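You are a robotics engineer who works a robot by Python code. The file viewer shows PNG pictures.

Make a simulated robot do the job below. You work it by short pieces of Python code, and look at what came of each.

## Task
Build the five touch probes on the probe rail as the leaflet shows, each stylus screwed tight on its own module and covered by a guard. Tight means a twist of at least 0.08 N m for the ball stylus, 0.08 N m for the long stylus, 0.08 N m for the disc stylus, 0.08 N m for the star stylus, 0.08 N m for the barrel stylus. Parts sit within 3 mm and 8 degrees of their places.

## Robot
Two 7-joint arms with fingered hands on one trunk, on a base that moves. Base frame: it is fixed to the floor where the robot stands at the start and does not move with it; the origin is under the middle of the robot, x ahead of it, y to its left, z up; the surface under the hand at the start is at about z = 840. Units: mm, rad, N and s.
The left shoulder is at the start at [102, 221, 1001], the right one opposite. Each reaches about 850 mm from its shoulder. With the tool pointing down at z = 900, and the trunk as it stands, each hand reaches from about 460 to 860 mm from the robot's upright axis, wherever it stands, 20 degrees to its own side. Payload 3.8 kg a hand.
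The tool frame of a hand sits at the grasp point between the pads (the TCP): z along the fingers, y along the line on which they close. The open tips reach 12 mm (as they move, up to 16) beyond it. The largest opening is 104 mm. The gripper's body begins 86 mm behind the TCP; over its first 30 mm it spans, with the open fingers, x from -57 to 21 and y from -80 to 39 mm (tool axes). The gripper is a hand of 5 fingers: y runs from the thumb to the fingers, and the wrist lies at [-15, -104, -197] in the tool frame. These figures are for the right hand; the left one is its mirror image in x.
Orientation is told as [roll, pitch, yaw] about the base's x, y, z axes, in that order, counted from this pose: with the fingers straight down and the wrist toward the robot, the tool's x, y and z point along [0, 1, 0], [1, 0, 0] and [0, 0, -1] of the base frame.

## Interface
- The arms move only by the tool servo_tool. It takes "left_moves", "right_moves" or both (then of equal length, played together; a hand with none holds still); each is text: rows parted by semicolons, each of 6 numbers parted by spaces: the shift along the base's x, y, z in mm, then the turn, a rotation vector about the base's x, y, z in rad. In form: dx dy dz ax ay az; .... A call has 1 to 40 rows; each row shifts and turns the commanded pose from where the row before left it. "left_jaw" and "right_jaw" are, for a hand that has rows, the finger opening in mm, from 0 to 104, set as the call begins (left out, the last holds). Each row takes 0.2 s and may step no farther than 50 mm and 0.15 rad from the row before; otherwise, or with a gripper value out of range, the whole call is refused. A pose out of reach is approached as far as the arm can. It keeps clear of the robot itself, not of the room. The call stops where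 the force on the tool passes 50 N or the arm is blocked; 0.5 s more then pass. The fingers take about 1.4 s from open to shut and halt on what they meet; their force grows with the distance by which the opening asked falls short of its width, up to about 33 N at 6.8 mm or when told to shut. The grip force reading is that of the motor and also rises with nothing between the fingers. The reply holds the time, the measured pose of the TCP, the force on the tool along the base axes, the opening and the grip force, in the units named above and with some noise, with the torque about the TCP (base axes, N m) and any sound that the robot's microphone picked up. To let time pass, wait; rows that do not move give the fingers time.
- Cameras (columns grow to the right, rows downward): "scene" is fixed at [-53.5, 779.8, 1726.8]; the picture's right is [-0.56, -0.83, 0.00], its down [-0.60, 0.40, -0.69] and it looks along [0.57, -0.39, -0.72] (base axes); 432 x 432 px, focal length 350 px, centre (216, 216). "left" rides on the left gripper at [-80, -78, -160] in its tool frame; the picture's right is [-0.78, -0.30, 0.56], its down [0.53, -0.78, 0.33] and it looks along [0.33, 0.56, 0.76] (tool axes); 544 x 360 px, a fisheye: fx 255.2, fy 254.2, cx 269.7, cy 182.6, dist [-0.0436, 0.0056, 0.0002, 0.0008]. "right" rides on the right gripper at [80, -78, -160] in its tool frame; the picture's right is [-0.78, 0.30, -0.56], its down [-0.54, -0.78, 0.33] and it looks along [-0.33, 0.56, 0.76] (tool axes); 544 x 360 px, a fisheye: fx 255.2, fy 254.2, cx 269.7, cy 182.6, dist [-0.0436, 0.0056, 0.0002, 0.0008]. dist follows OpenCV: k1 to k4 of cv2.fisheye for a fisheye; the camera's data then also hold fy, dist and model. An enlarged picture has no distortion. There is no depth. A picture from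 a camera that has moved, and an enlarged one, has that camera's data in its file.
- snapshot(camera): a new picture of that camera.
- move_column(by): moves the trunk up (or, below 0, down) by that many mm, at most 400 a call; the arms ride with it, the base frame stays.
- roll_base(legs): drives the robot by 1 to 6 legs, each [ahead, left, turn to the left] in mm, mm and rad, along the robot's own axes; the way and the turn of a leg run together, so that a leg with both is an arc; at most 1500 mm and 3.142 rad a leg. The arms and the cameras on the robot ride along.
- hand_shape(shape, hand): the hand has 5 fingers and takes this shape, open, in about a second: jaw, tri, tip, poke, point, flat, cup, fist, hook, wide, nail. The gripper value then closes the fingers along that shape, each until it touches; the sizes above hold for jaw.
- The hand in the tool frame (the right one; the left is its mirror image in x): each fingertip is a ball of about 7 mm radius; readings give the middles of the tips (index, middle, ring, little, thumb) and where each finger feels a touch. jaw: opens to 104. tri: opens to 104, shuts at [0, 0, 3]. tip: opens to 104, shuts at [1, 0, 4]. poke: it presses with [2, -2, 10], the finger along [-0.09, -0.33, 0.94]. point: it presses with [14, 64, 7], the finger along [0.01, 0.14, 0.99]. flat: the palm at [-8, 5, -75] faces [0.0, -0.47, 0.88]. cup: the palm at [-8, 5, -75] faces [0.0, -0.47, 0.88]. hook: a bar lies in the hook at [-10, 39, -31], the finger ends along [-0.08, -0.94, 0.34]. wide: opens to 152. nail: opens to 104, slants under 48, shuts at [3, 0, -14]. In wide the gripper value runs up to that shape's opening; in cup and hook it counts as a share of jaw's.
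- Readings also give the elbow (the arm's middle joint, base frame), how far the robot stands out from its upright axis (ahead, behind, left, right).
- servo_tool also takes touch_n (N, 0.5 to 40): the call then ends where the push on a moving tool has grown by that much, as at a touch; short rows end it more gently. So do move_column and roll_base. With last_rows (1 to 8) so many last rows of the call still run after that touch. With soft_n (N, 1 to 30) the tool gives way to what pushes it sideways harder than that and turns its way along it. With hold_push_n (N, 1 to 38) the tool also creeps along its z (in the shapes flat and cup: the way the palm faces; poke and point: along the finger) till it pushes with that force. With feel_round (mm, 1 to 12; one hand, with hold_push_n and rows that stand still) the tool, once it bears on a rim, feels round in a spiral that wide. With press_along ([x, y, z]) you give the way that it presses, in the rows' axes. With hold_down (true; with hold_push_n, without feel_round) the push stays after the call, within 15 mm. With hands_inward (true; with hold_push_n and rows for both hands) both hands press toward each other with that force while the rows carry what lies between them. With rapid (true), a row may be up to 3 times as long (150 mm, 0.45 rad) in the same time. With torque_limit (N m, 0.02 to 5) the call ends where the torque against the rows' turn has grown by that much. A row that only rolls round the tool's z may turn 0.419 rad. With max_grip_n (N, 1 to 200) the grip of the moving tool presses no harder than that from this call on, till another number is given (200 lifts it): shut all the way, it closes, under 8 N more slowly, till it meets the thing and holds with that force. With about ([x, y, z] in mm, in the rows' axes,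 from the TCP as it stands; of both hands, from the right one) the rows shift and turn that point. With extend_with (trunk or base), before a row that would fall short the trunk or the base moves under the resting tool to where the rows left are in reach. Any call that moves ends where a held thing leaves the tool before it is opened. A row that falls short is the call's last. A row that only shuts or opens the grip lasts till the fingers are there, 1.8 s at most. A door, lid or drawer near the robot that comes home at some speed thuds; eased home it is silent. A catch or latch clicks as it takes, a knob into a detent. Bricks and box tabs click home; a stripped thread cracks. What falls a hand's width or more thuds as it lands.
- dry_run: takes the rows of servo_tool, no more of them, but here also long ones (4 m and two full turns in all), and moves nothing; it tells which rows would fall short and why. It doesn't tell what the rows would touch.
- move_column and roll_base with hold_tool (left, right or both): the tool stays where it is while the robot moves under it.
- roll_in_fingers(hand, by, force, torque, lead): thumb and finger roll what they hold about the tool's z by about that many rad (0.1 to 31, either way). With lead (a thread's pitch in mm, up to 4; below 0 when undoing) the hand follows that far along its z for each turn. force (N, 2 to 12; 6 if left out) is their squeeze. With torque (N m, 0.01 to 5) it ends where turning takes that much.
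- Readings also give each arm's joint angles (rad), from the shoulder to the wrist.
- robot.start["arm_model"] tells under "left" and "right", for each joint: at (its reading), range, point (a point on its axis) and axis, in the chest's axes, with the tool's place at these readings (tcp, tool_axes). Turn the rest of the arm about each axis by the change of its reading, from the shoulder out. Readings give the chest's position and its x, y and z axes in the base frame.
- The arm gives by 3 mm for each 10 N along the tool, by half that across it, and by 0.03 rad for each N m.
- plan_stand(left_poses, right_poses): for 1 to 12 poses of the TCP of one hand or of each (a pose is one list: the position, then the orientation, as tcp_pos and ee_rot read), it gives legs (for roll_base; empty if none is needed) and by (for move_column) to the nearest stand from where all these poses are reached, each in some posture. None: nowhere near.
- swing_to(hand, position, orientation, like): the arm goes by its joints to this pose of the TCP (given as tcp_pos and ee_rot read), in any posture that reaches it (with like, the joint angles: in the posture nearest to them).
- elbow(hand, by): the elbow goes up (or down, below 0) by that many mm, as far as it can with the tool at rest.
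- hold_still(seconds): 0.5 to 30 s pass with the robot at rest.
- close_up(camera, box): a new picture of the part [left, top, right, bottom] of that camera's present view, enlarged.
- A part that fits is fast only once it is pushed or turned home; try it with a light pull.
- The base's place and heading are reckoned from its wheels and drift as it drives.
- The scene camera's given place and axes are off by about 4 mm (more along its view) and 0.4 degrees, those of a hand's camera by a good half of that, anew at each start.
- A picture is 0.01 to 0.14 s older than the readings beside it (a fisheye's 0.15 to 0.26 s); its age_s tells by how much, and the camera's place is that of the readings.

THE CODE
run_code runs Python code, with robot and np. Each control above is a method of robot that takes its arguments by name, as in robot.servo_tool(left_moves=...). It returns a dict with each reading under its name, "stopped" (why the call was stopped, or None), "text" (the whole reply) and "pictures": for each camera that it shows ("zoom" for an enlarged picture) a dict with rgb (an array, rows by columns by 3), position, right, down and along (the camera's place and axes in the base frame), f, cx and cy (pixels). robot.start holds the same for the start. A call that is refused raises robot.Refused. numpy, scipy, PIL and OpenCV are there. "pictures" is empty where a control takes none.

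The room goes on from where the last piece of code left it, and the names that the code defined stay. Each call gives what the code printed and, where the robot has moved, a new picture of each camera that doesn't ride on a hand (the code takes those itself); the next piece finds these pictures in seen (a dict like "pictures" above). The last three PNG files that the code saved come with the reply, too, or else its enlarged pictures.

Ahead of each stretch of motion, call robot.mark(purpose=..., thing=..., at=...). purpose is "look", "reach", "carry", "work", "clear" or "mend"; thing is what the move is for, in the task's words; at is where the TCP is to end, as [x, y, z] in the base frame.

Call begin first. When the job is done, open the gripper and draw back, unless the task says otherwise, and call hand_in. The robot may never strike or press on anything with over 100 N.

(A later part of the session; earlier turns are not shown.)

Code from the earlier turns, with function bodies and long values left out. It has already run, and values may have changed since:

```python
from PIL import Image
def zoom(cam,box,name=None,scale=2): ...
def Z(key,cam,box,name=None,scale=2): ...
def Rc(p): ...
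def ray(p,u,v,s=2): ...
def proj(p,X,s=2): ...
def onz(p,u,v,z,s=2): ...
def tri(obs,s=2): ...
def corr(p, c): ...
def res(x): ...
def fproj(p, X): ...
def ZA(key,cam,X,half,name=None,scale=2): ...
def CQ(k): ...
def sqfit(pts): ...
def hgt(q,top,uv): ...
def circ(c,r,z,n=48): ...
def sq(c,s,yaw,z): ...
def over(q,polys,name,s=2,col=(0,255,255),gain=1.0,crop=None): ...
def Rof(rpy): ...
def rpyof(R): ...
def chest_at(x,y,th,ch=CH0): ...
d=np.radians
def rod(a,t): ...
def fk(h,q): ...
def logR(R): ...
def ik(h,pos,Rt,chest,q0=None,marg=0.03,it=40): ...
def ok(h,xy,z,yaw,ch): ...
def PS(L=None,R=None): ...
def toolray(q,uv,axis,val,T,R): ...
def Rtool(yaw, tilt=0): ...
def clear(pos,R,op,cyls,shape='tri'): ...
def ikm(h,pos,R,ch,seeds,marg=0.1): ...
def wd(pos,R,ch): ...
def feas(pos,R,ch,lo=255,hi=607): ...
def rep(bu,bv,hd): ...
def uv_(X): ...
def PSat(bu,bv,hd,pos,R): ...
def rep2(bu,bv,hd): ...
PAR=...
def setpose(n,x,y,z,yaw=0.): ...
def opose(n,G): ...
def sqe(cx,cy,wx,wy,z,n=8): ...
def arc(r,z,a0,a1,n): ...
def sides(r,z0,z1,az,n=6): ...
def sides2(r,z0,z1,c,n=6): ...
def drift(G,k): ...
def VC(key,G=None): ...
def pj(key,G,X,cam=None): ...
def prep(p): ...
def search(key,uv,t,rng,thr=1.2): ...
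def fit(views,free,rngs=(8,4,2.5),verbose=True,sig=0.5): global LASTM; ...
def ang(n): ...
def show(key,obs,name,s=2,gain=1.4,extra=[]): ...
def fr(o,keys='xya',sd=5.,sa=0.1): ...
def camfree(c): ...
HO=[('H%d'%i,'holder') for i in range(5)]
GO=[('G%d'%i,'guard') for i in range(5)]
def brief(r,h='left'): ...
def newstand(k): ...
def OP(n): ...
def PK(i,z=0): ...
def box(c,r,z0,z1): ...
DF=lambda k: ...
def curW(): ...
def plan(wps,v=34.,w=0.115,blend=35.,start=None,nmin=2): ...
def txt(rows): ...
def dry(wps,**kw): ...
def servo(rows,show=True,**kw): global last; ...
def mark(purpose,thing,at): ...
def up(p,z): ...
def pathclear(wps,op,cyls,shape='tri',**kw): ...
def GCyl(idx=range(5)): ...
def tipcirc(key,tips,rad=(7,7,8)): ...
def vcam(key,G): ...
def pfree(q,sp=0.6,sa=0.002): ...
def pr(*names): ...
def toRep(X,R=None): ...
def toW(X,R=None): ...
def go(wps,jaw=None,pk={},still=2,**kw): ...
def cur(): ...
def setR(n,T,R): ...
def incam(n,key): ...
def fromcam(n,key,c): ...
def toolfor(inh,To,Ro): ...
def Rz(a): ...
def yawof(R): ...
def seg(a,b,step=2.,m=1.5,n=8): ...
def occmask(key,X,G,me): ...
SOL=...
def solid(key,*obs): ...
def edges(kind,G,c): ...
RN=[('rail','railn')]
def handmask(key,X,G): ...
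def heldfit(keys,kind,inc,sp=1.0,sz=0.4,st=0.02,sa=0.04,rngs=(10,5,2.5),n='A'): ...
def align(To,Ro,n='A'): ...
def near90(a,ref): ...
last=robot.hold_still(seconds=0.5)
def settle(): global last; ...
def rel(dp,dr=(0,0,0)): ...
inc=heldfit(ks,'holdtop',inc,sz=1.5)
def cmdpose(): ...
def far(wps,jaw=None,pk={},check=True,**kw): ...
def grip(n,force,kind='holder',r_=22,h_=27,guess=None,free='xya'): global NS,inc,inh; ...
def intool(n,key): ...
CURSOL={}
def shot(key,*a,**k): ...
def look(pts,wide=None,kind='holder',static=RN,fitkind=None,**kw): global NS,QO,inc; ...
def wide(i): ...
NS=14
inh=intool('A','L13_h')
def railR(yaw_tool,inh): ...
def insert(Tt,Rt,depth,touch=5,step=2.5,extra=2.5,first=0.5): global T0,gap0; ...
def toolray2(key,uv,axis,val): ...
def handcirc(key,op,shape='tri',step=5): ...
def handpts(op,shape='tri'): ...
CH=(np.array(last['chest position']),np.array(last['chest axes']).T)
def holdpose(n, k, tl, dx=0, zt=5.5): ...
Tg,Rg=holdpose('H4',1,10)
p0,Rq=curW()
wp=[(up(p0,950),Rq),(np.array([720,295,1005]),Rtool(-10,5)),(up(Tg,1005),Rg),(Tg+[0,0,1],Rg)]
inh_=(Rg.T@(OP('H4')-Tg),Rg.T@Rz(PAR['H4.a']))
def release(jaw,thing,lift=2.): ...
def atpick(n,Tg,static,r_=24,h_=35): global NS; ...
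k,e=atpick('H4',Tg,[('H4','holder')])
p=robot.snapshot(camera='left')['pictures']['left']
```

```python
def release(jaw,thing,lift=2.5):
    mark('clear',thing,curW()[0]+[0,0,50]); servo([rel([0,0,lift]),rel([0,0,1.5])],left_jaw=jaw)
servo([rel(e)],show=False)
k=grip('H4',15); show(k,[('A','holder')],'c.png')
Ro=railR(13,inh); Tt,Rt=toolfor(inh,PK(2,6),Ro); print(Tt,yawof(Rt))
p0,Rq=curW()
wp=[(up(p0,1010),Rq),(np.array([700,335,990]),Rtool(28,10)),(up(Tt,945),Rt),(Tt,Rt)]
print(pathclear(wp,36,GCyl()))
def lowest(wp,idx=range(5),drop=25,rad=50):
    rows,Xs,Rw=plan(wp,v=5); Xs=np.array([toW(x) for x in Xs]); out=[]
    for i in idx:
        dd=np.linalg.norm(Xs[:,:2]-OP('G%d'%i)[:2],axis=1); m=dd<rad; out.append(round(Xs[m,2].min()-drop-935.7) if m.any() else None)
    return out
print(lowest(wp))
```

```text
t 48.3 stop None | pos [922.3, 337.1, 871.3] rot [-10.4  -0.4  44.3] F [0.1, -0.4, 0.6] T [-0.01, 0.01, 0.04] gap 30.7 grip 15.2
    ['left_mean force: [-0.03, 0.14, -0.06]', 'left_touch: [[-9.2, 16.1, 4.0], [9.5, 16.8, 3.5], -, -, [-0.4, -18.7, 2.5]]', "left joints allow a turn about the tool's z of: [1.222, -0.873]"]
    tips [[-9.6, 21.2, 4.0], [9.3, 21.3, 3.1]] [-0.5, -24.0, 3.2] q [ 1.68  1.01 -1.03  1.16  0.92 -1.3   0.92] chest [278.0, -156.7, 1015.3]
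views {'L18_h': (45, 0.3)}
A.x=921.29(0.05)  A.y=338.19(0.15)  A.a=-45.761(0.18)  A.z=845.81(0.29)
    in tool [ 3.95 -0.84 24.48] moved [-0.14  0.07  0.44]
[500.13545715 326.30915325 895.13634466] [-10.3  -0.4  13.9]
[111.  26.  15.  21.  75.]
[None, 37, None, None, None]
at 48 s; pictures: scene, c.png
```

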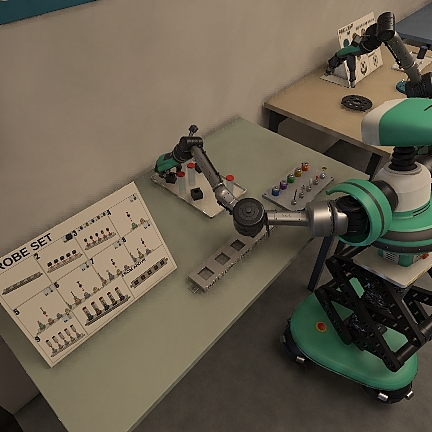

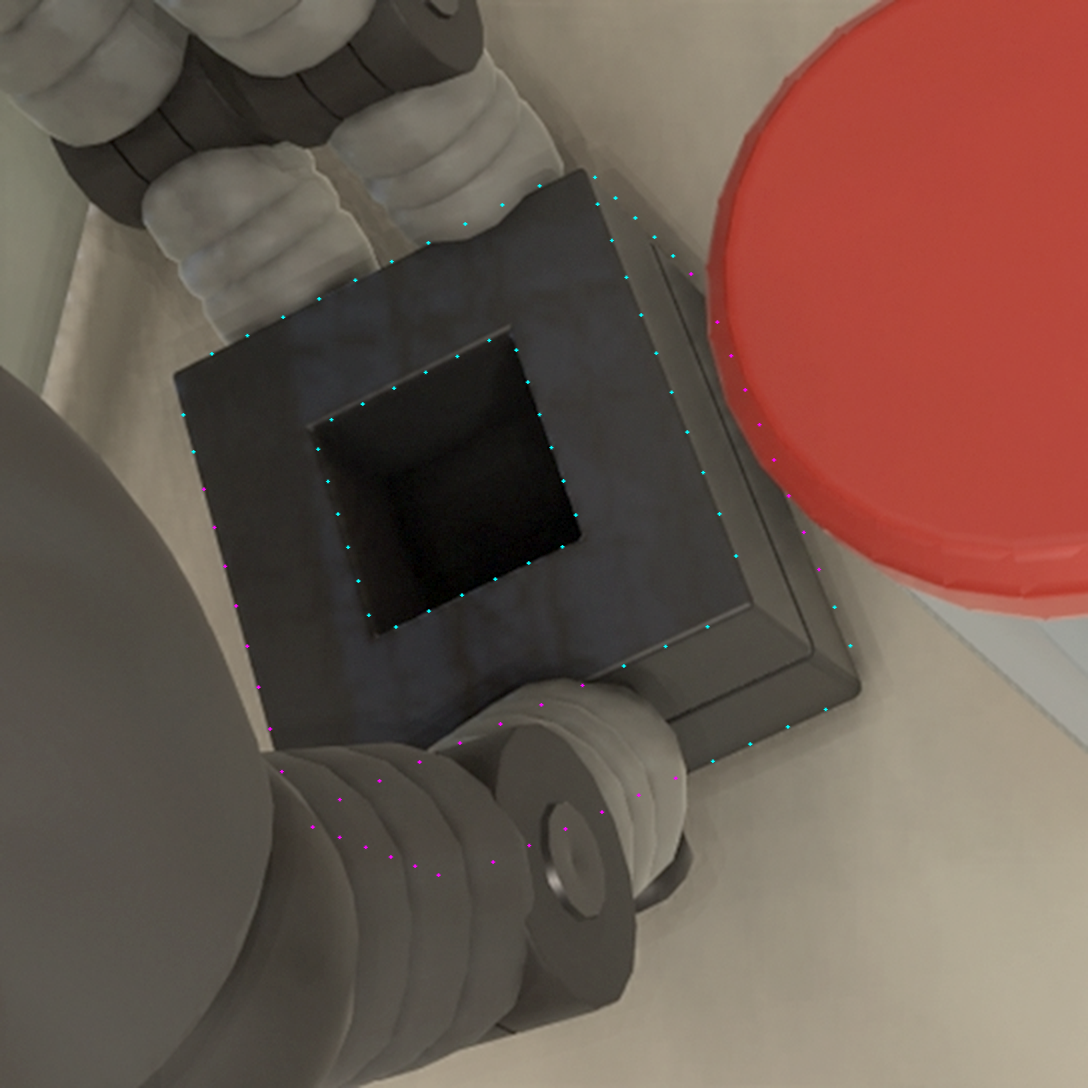

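```python
mark('carry','holder',PK(2,13)); far(wp,pk=dict(v=38,w=0.13))
ks=look(box(PK(2),26,0,35),wide(2))
Tt,Rt=align(PK(2,0),Ro)
show(ks[0],RN+[('A','holder')],'a.png'); show(ks[1],RN+[('K4','holdtop'),('K3','holdtop')],'b.png')
```

```text
t 52.4 stop None | pos [498.1, 324.5, 891.8] rot [-10.5  -0.3  13.7] F [-0.4, 0.5, -0.4] T [-0.01, 0.0, -0.04] gap 29.8 grip 14.6
    ['left_touch: [[-8.0, 16.6, 3.6], [8.7, 17.1, 3.9], -, -, [-0.6, -18.5, 3.2]]', "left joints allow a turn about the tool's z of: [3.142, -3.316]"]
    tips [[-9.6, 21.2, 4.0], [8.7, 21.1, 3.3]] [-0.9, -24.3, 2.9] q [ 2.04  2.55 -1.33  2.32  1.85 -1.24  0.07] chest [277.8, -156.8, 1014.9]
    18 rows; err [-1.87 -0.62 -2.67] [-0.06  0.25 -0.07]
views {'L19_h': (62, 0.26), 'L19_w': (65, 0.14)}
A.x=497.39(0.11)  A.y=325.05(0.08)  A.z=867.77(0.22)  A.tx=0.329(0.13)  A.ty=0.785(0.18)  A.a=-75.939(0.15)
    slip [-0.22  0.03  0.1 ]
    pts [('rail', 36), ('rail', 123)]
QL19 [ 0.52 -1.27  0.82] [ 0.08 -0.03 -0.01]
    to go [ 1.67  1.9  -4.25] [-0.3  -0.77 -0.33]
at 53 s; pictures: scene, a.png, b.png
```

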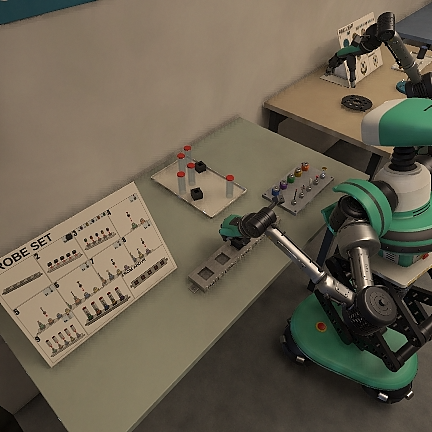

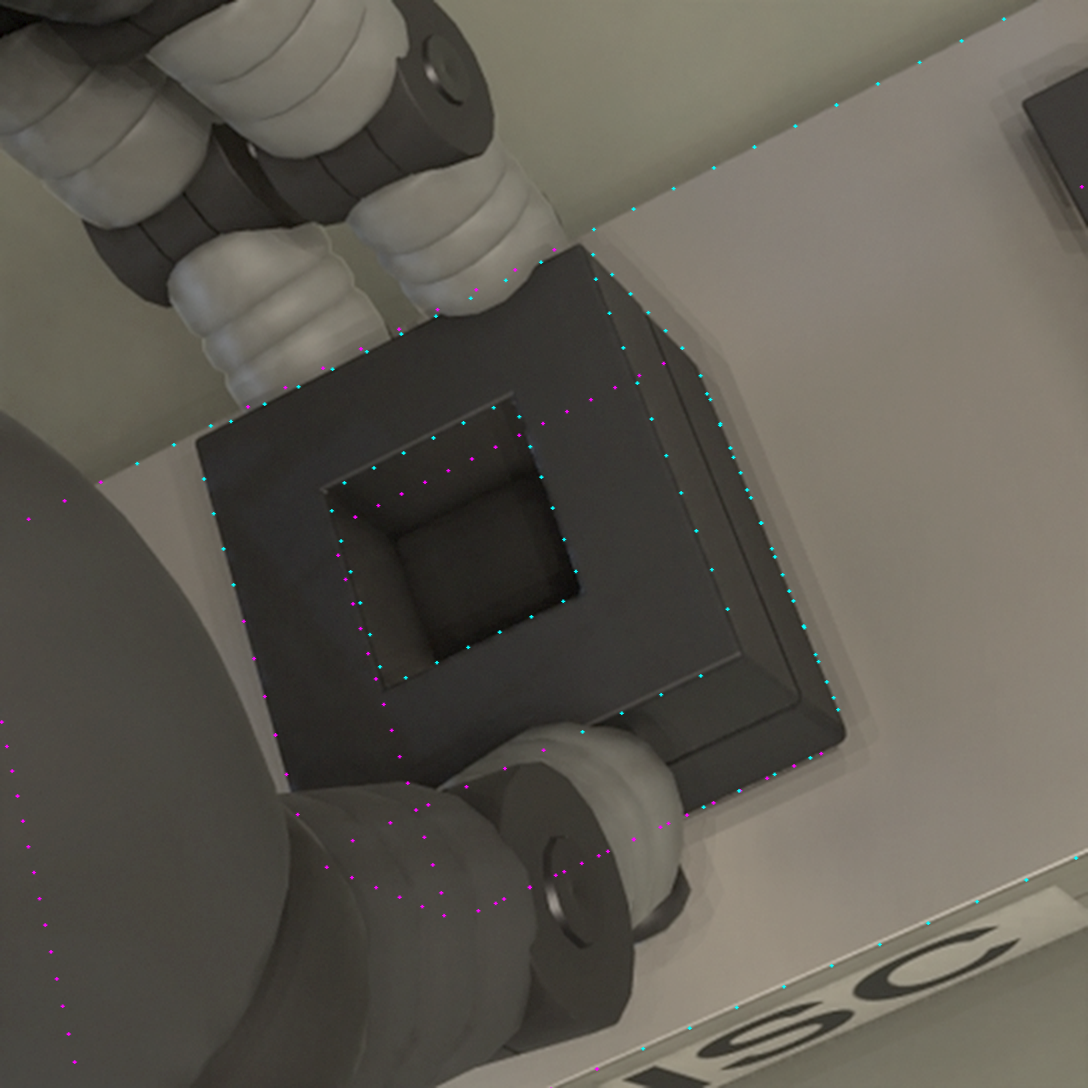

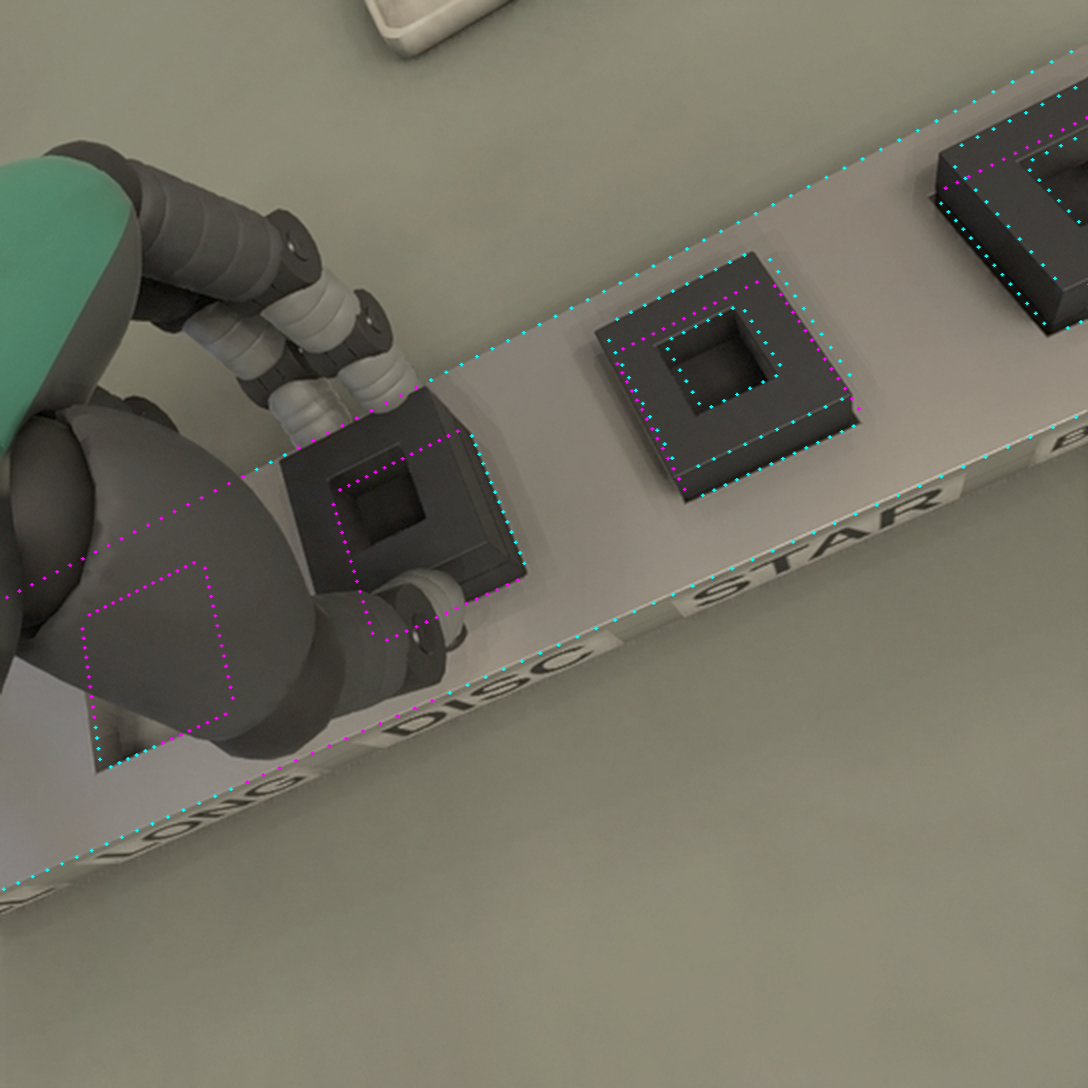

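```python
SOL['held']=[('b',21.5,0,27)]
def look(pts,wides=(),kind='holder',static=None,fitkind=None,mask=None,own=None,**kw):
    global NS,inc,QO
    NS+=1; ks=['L%d_h'%NS]; shot(ks[0],'left',pts)
    for j,w_ in enumerate(wides): ks.append('L%d_w%d'%(NS,j)); shot(ks[-1],'left',w_)
    F=pfree('QL%d'%NS,1.0,0.001)
    if kind:
        inc=heldfit(ks[:2],fitkind or kind,inc,**kw)
        for k in ks: solid(k,('A',mask or {'holder':'held'}.get(kind,kind)))
    if static is None: static=RN+[(n,'holdtop') for n in CURSOL if n[0]=='K']
    for n,kd in static:
        if n[0]=='K' and kd=='holdtop':
            c=PK(int(n[1])); F.update({n+'.x':(c[0],0.45),n+'.y':(c[1],0.45),n+'.a':(PAR['rail.a'],0.015)})
    if own: F.update(own)
    fit({k:static for k in ks},F,rngs=(14,8,4,2),verbose=False); print('    pts',[(m[1],len(m[5])) for m in LASTM])
    if kind: fromcam('A',ks[0],inc)
    QO=opose('QL%d'%NS,PAR)[0]; pr('QL%d'%NS); return ks
def wide(i):
    lo=max(i-2,0); hi=min(i+2,4); out=[]
    if i<4: out.append(box(PK(i+1),30,0,15)+box(PK(hi),45,0,0))
    if i>0: out.append(box(PK(i-1),30,0,15)+box(PK(lo),45,0,0))
    return [box(PK(i),45,0,27)]+out
ks=look(box(PK(2),26,0,35),wide(2))
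Tt,Rt=align(PK(2,0),Ro)
for n in ('K3','K4'): print(n,(OP(n)-PK(int(n[1]))).round(2))
st_=RN+[('K4','holdtop'),('K3','holdtop')]
show(ks[2],st_,'a.png'); show(ks[3],st_,'b.png')
```

```text
views {'L20_h': (58, 0.27), 'L20_w0': (67, 0.27)}
A.x=497.36(0.11)  A.y=325.05(0.08)  A.z=867.78(0.21)  A.tx=0.299(0.11)  A.ty=0.967(0.16)  A.a=-75.905(0.13)
    slip [-0.03  0.    0.01]
    pts [('rail', 19), ('rail', 50), ('K3', 38), ('rail', 132), ('K4', 62), ('K3', 59), ('rail', 37)]
QL20 [ 0.88 -2.55  0.6 ] [ 0.08 -0.04 -0.04]
    to go [ 1.33  3.18 -4.04] [-0.26 -0.93 -0.37]
K3 [ -0.24   0.47 -11.5 ]
K4 [  0.81  -0.63 -11.5 ]
at 53 s; pictures: a.png, b.png
```

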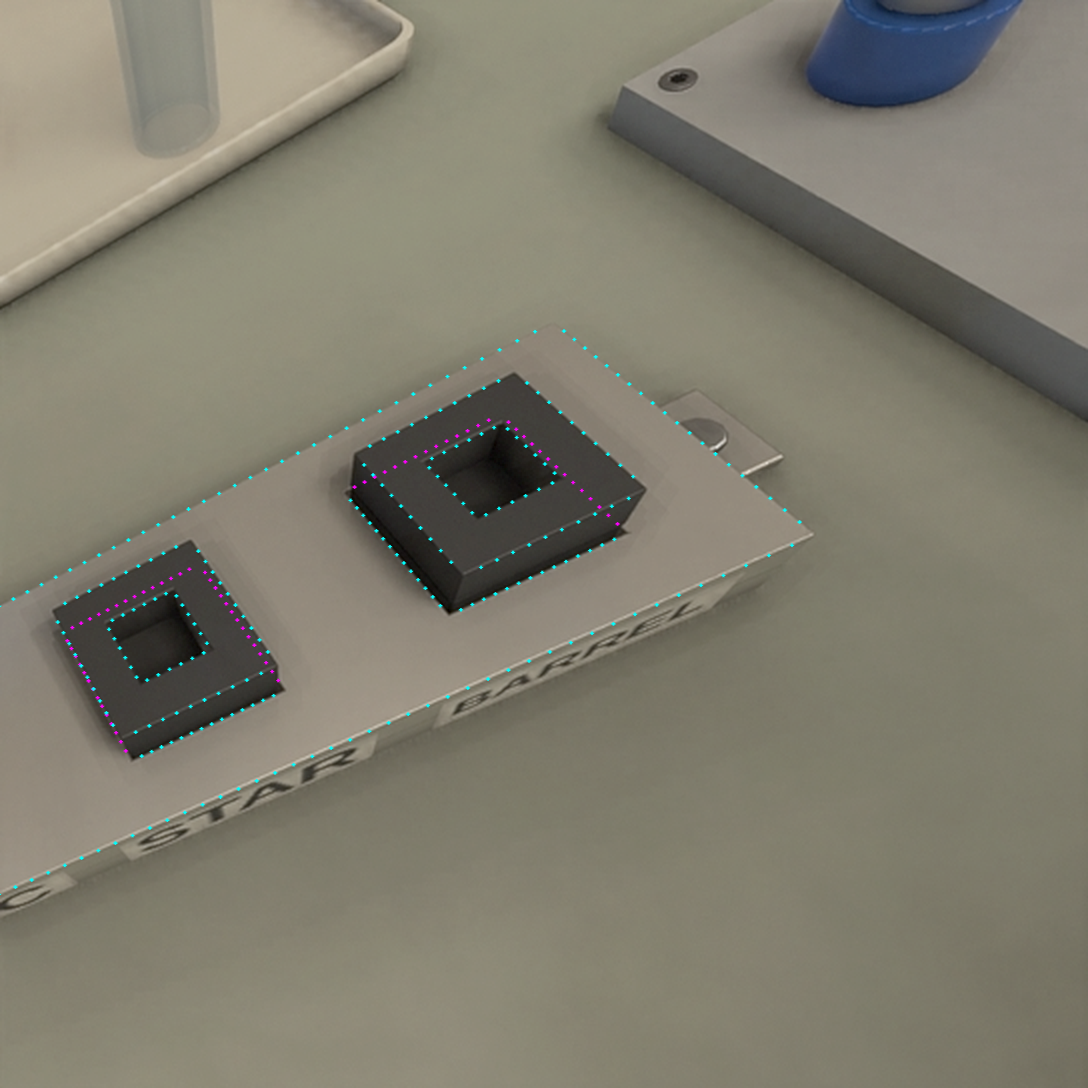

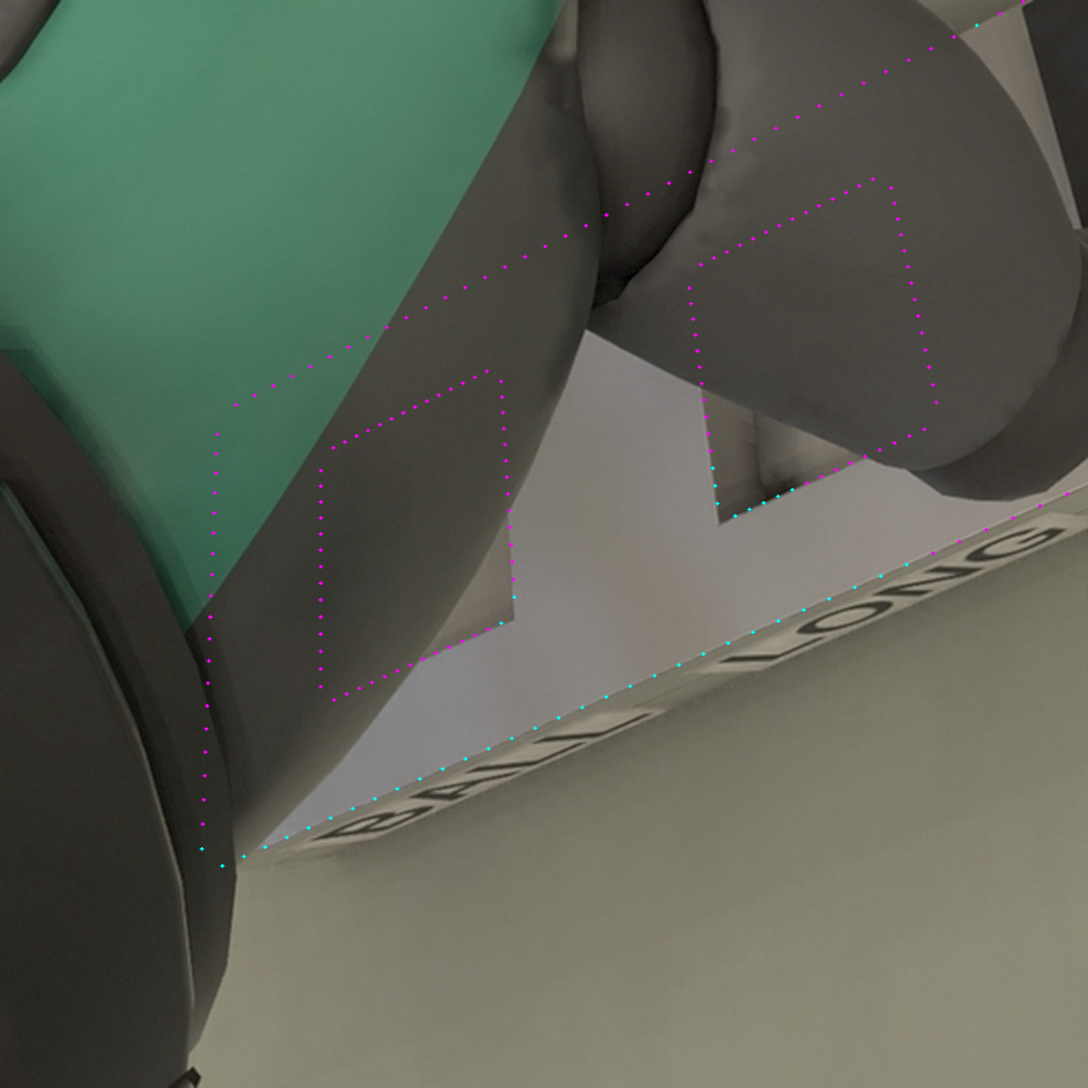

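```python
mark('work','holder',PK(2,13))
s=insert(Tt,Rt,11.5,first=0.4)
def seated(i,fitkind='holdtop'):
    ks=look(box(PK(i),26,-12,25),wide(i),fitkind=fitkind,sz=1.0); print('    seat',(OP('A')-PK(i)).round(2),np.degrees([PAR['A.tx'],PAR['A.ty']]).round(1)); show(ks[0],RN+[('A',fitkind)],'a.png'); return ks
if s>8: servo(np.zeros((3,6)),hold_push_n=8,press_along=[0,0,-1])
else: settle()
ks=seated(2)
```

```text
t 54.8 stop stopped in row 7 (left hand): the force on the tool changed by as much as was asked; the commanded pose now lies on the row's line, as far along as the tool got | pos [500.8, 328.7, 888.8] rot [-10.8  -1.1  13.7] F [-0.3, -0.2, 1.0] T [-0.02, 0.0, -0.01] gap 29.4 grip 14.6
    ['left_touch: [[-8.8, 16.6, 4.3], [8.9, 16.2, 4.4], -, -, [-1.0, -19.4, 3.4]]', "left joints allow a turn about the tool's z of: [3.142, -3.316]", "stopped in row 7 (left hand): the force on the tool changed by as much as was asked; the commanded pose now lies on the row's line, as far along as the tool got"]
    tips [[-9.6, 21.2, 4.0], [8.7, 21.1, 3.3]] [-0.8, -25.5, 3.4] q [ 2.07  2.55 -1.36  2.31  1.84 -1.23  0.05] chest [276.5, -156.6, 1017.5]
    in by 0.1 of 11.5
views {'L21_h': (43, 0.25), 'L21_w0': (44, 0.19)}
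A.x=499.71(0.28)  A.y=327.24(0.34)  A.z=864.82(0.44)  A.tx=0.148(0.46)  A.ty=0.798(0.34)  A.a=-75.201(0.18)
    slip [-1.09 -0.61  1.18]
    pts [('rail', 21), ('K3', 5), ('rail', 49), ('K3', 36), ('rail', 114), ('K4', 62), ('K3', 61), ('rail', 44)]
QL21 [-0.38 -0.84  0.65] [-0.   -0.   -0.03]
    seat [-0.24  0.74  1.13] [0.1 0.8]
at 55 s; pictures: scene, a.png
```

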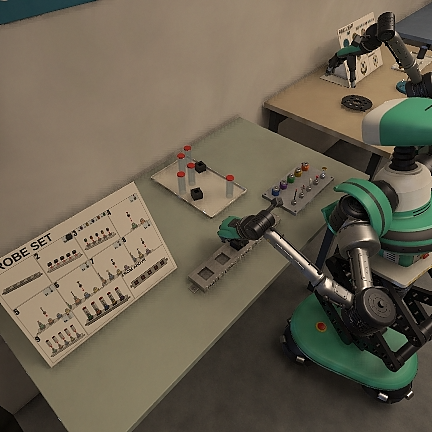

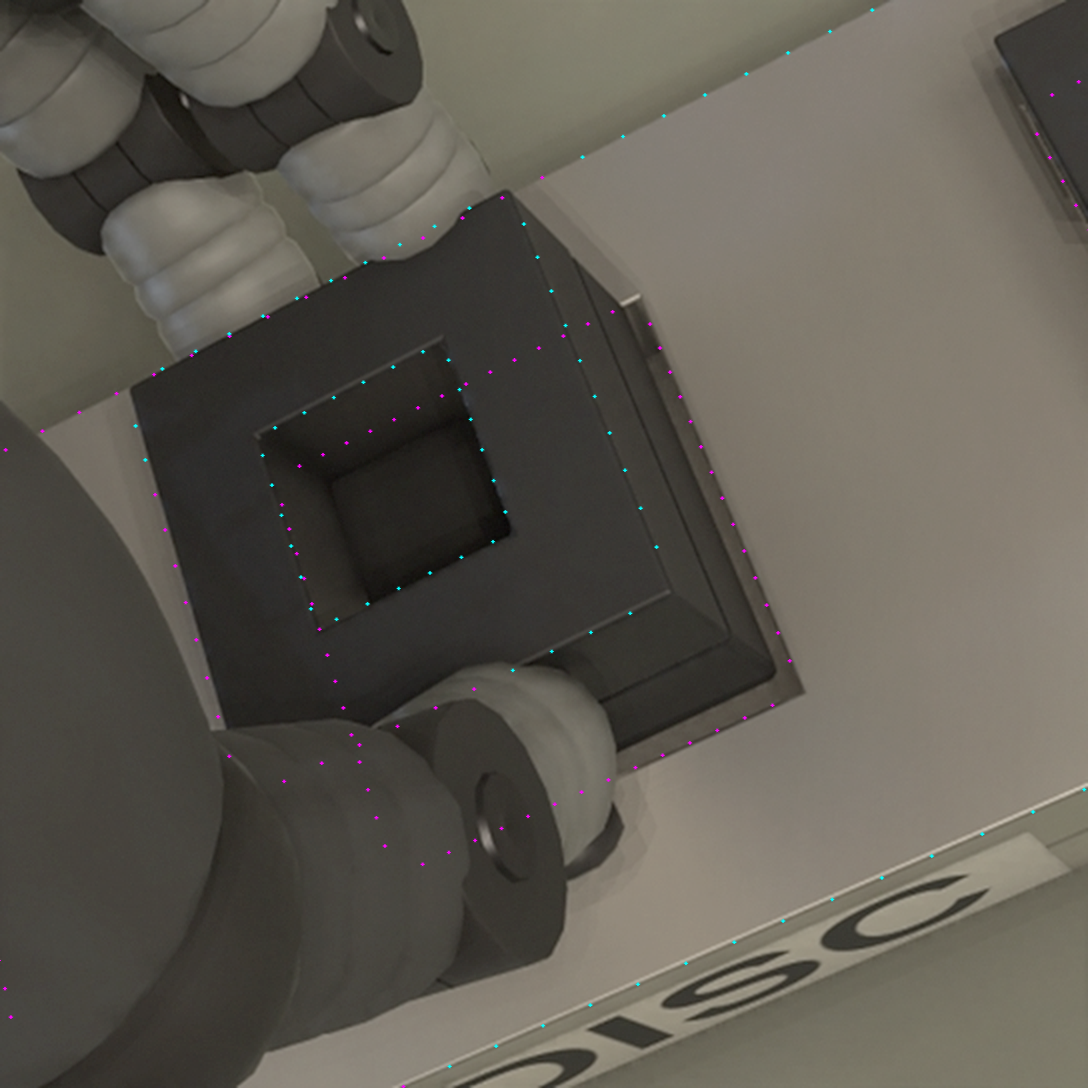

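```python
T0,_R=curW()
servo([rel([-0.5,-1.3,0],[0,0,d(-0.9)])]+[np.zeros(6)]*2,show=True)
servo([rel([0,0,-2.5])]*6,touch_n=5)
print('sunk',(curW()[0]-T0).round(2))
```

```text
t 56.0 stop None | pos [500.7, 328.6, 888.8] rot [-10.9  -1.1  12.8] F [-0.6, -0.8, 0.8] T [0.0, 0.04, 0.05] gap 29.1 grip 14.6
    ['left_mean force: [-0.91, -1.01, 0.82]', 'left_touch: [[-9.7, 17.5, 4.0], [8.0, 15.6, 4.4], -, -, [-1.0, -20.0, 2.6]]', "left joints allow a turn about the tool's z of: [3.142, -3.316]"]
    tips [[-9.6, 21.2, 4.0], [7.9, 20.6, 3.5]] [-0.8, -25.5, 3.4] q [ 2.07  2.55 -1.36  2.3   1.84 -1.23  0.03] chest [276.6, -156.6, 1017.6]
t 57.8 stop stopped in row 6 (left hand): the force on the tool changed by as much as was asked; the commanded pose now lies on the row's line, as far along as the tool got | pos [500.3, 327.5, 878.9] rot [-10.8  -1.   12.8] F [-3.2, 0.0, 2.2] T [-0.05, 0.04, 0.06] gap 29.0 grip 14.6
    ['left_touch: [[-9.2, 16.2, 4.2], [7.5, 16.2, 4.5], -, -, [-0.1, -20.6, 3.5]]', "left joints allow a turn about the tool's z of: [3.142, -3.316]", "stopped in row 6 (left hand): the force on the tool changed by as much as was asked; the commanded pose now lies on the row's line, as far along as the tool got"]
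    tips [[-8.5, 20.0, 3.6], [10.0, 19.9, 4.5]] [0.3, -24.9, 3.6] q [ 2.09  2.56 -1.4   2.32  1.82 -1.22  0.03] chest [276.2, -156.4, 1017.7]
sunk [ -0.64  -1.68 -10.48]
at 58 s; pictures: scene
```

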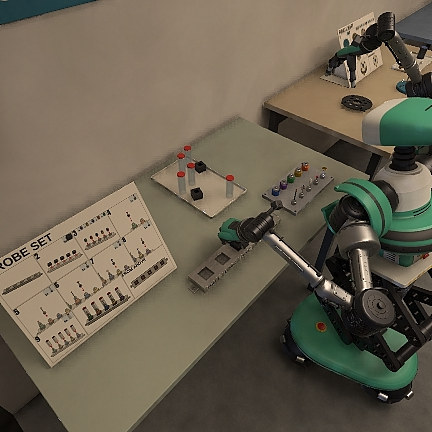

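```python
servo(np.zeros((3,6)),hold_push_n=8,press_along=[0,0,-1])
ks=seated(2)
setpose('K2',*PK(2,-11.5),PAR['rail.a']); CURSOL['K2']='holder'
Tg,Rg=holdpose('H3',1,14,3,zt=5.8)
p0,Rq=curW()
wp=[(up(p0,950),Rq),(np.array([715,265,1005]),Rtool(50,12)),(up(Tg,1005),Rg),(Tg+[0,0,0],Rg)]
print(pathclear(wp,50,GCyl())); dry(wp)
inh_=(Rg.T@(OP('H3')-Tg),Rg.T@Rz(PAR['H3.a']))
for y in (13,103):
    Tt,Rt=toolfor(inh_,PK(1,-12),railR(y,inh_)); print(yawof(Rt))
    dry(wp+[(up(Tg,1000),Rg),(up(Tt,980),Rt),(Tt,Rt)],v=48,w=0.145)
```

```text
t 58.5 stop None | pos [500.5, 327.3, 878.4] rot [-10.9  -1.1  12.8] F [-3.0, 1.2, 7.7] T [-0.01, 0.06, 0.08] gap 29.0 grip 15.6
    ['left_mean force: [-3.01, 1.1, 4.83]', 'left_touch: [[-9.1, 16.1, 3.8], [8.6, 15.8, 4.2], -, -, [-0.1, -19.5, 2.4]]', "left joints allow a turn about the tool's z of: [3.142, -3.316]"]
    tips [[-8.5, 20.0, 3.6], [10.0, 19.9, 4.5]] [0.3, -24.9, 3.6] q [ 2.09  2.56 -1.41  2.32  1.81 -1.21  0.03] chest [276.3, -156.8, 1016.8]
views {'L22_h': (43, 0.26), 'L22_w0': (44, 0.18)}
A.x=498.67(0.28)  A.y=325.52(0.35)  A.z=853.97(0.44)  A.tx=0.297(0.48)  A.ty=1.333(0.33)  A.a=-76.433(0.19)
    slip [-1.14  0.37  0.91]
    pts [('rail', 20), ('K3', 5), ('rail', 48), ('K3', 34), ('rail', 118), ('K4', 62), ('K3', 61), ('rail', 44)]
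QL22 [-0.22 -0.41  1.59] [ 0.15 -0.01 -0.03]
    seat [-1.14 -0.56 -8.79] [0.3 1.3]
[60. 72. 15. 10. 21.]
21 rows: every row is in reach
[-14.    0.   13.8]
30 rows: every row is in reach
[-14.    0.  103.8]
30 rows: left hand would fall short: row 22, 23, 24, 25, 26, 27 (row 22: joint 1, 6 at its end (1 is at the shoulder); short by 20.0 mm and 0.017 rad; another posture of the arm reaches the last pose; with extend_with the robot looks for a place from which the rows are in reach)
at 59 s; pictures: scene, a.png
```

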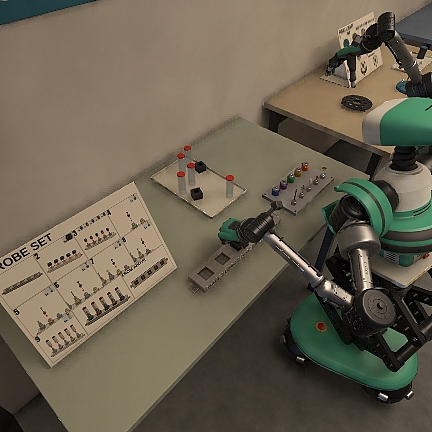

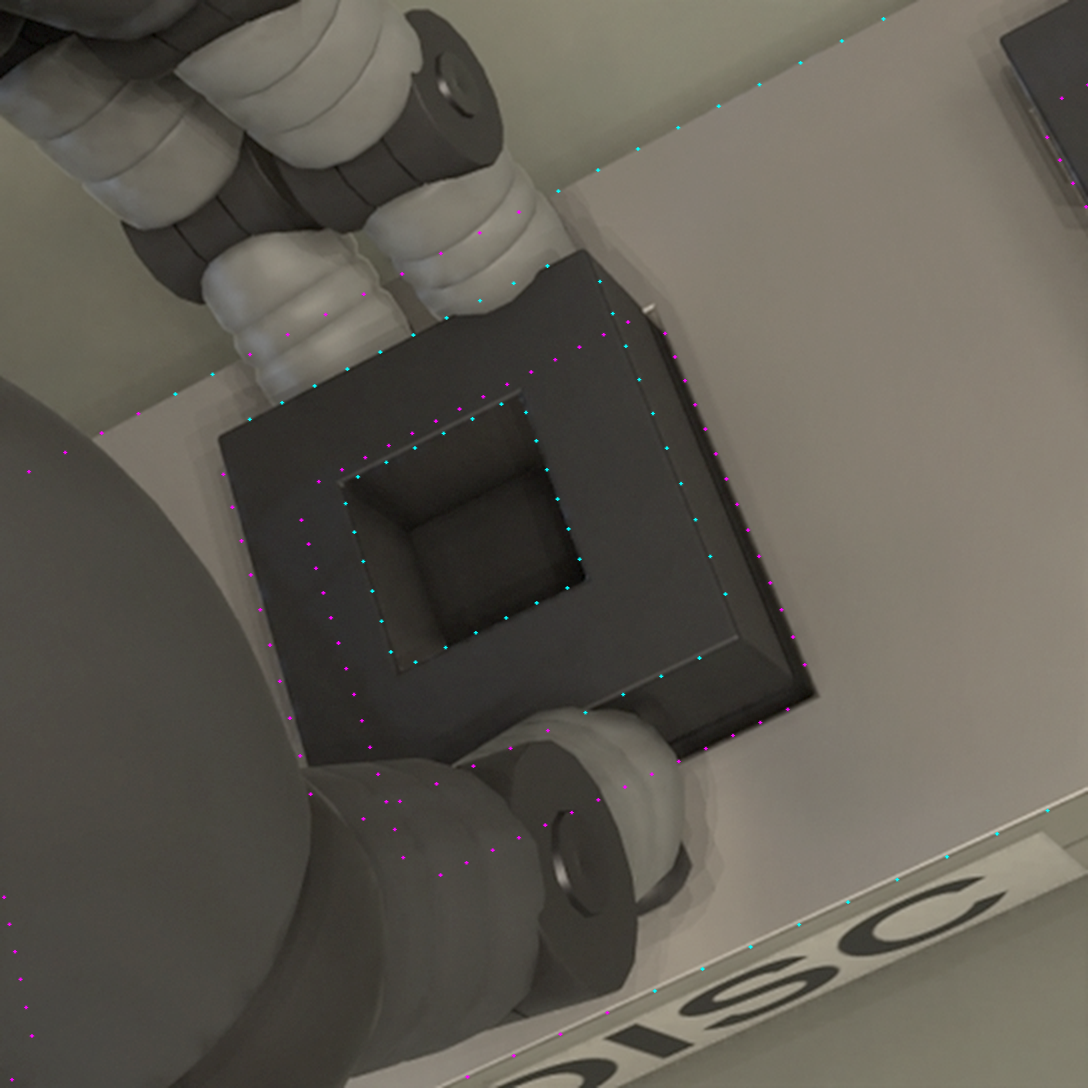

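```python
release(50,'holder')
p0,Rq=curW()
wp=[(up(p0,950),Rq),(np.array([715,265,1005]),Rtool(50,12)),(up(Tg,1005),Rg),(up(Tg,948),Rg)]
mark('reach','holder',Tg); far(wp,pk=dict(v=38,w=0.13))
k,e=atpick('H3',up(Tg,948),[('H3','holder'),('G4','cap'),('G3','cap')],r_=55,h_=90); show(k,HO[3:4]+GO,'a.png')
T,R=curW(); print(clear(up(T+QO*0,870),R,50,GCyl())[0].round(0))
shot('S18','scene',box(Tg,70,0,130),pad=2); show('S18',GO,'c.png',gain=1.6,extra=handcirc('S18',50))
```

```text
t 59.4 stop None | pos [502.4, 327.2, 878.9] rot [-11.   -1.   12.7] F [-0.4, -0.3, 0.4] T [0.03, 0.01, 0.03] gap 34.8 grip 0.0
    ["left joints allow a turn about the tool's z of: [3.142, -3.316]"]
    tips [[-9.4, 23.9, 4.2], [8.0, 23.5, 4.5]] [-0.2, -28.1, 3.3] q [ 2.09  2.56 -1.4   2.31  1.82 -1.22  0.03] chest [276.6, -156.7, 1017.4]
t 63.6 stop None | pos [909.9, 206.2, 947.0] rot [-13.9   0.1  91.5] F [-0.3, -0.1, 0.2] T [0.0, 0.05, 0.0] gap 49.5 grip 0.0
    ["left joints allow a turn about the tool's z of: [2.967, -0.524]"]
    tips [[-9.5, 32.3, 3.9], [8.1, 31.4, 3.4]] [-0.7, -33.5, 2.7] q [ 1.97  0.65 -1.29  1.14  0.76 -1.95  1.9 ] chest [276.7, -157.1, 1019.6]
    17 rows; err [ 1.43 -2.14 -1.22] [-0.16  0.12 -0.04]
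views {'L23_h': (162, 0.12)}
QL23.x=-1.37(0.07)  QL23.y=-0.12(0.12)  QL23.z=1.56(0.18)  QL23.a=0.031(0.05)  QL23.tx=-0.007(0.05)  QL23.ty=-0.027(0.05)
    to go [-0.07  2.25 -0.34]
[99. 75. 18. 11. 20.]
at 64 s; pictures: scene, a.png, c.png
```

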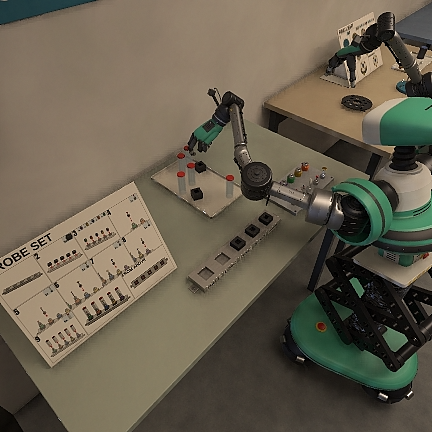

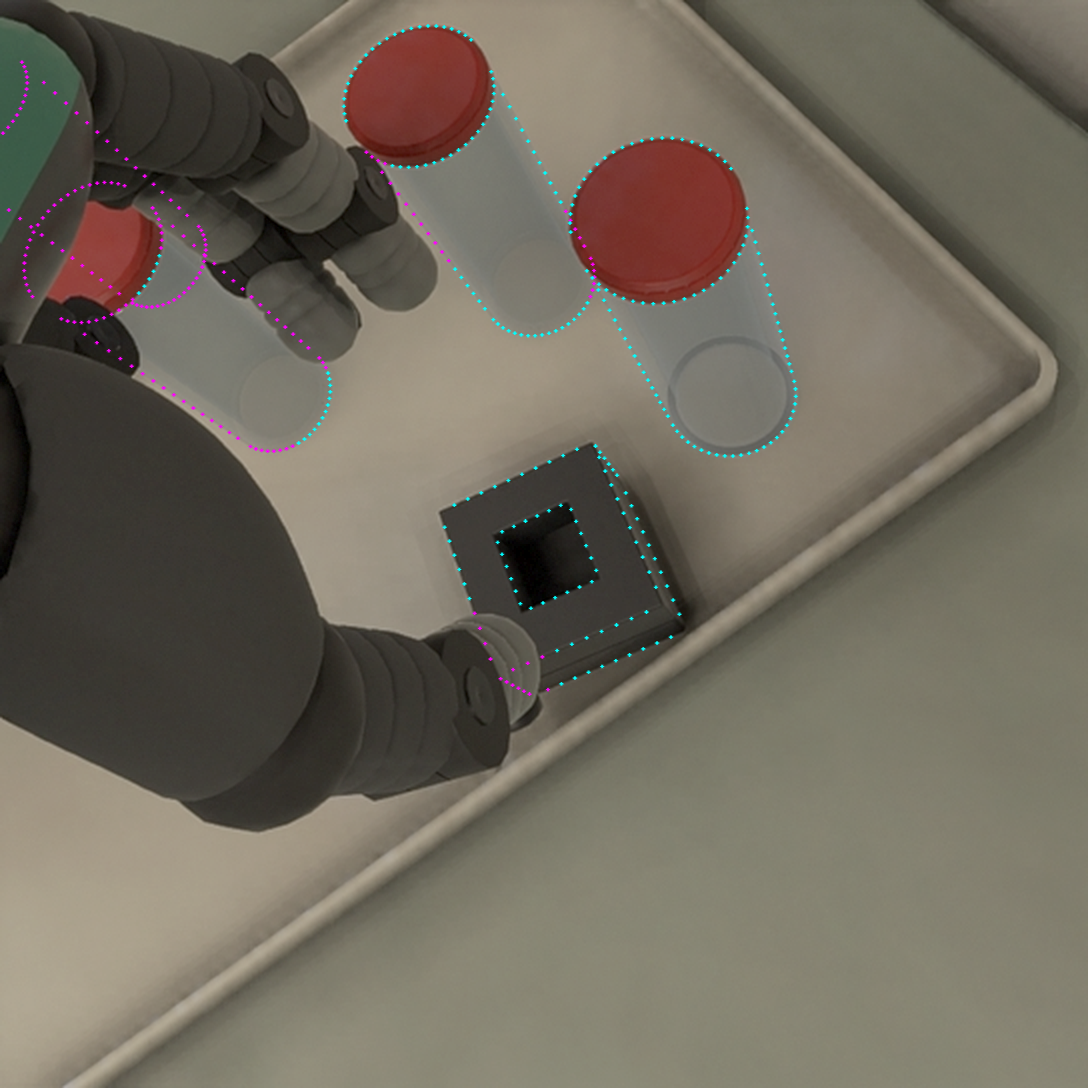

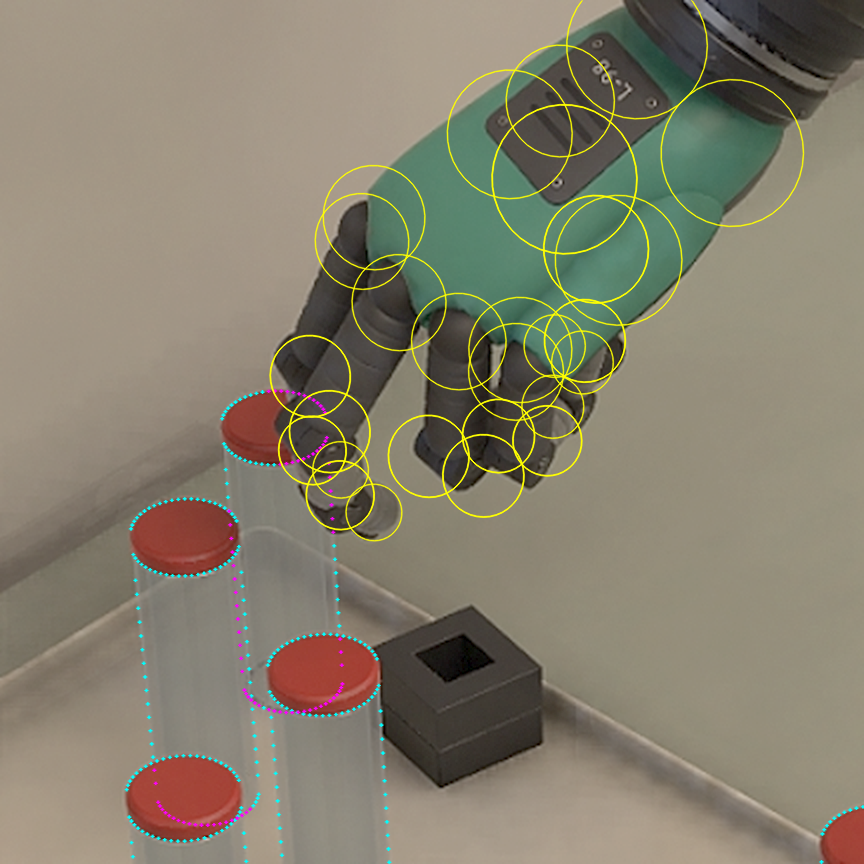

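```python
p0,Rq=curW()
go([(p0+[e[0],0.8,e[2]+Tg[2]-948],Rq)],pk=dict(v=20),still=0); settle()
k,e=atpick('H3',Tg,[('H3','holder'),('G4','cap'),('G3','cap')],r_=45,h_=70); show(k,HO[3:4]+GO,'a.png')
shot('S19','scene',box(Tg,60,0,100),pad=2); show('S19',GO,'c.png',gain=1.6)
```

```text
t 65.8 stop None | pos [911.6, 206.8, 870.5] rot [-13.9   0.1  91.5] F [-0.1, 0.9, 0.6] T [0.0, 0.03, -0.01] gap 49.5 grip 0.0
    ["left joints allow a turn about the tool's z of: [3.142, -0.698]"]
    tips [[-9.5, 32.3, 3.9], [8.1, 31.4, 3.4]] [-0.7, -33.5, 2.7] q [ 1.86  0.71 -1.34  1.23  0.78 -1.86  2.02] chest [277.7, -157.3, 1016.2]
    err [-1.43  1.35  1.33] [-0.04  0.01  0.05]
views {'L24_h': (112, 0.21)}
QL24.x=0.90(0.05)  QL24.y=-1.31(0.11)  QL24.z=-0.09(0.15)  QL24.a=0.026(0.05)  QL24.tx=-0.014(0.05)  QL24.ty=-0.048(0.04)
    to go [-1.02  1.32  0.59]
at 66 s; pictures: scene, a.png, c.png
```

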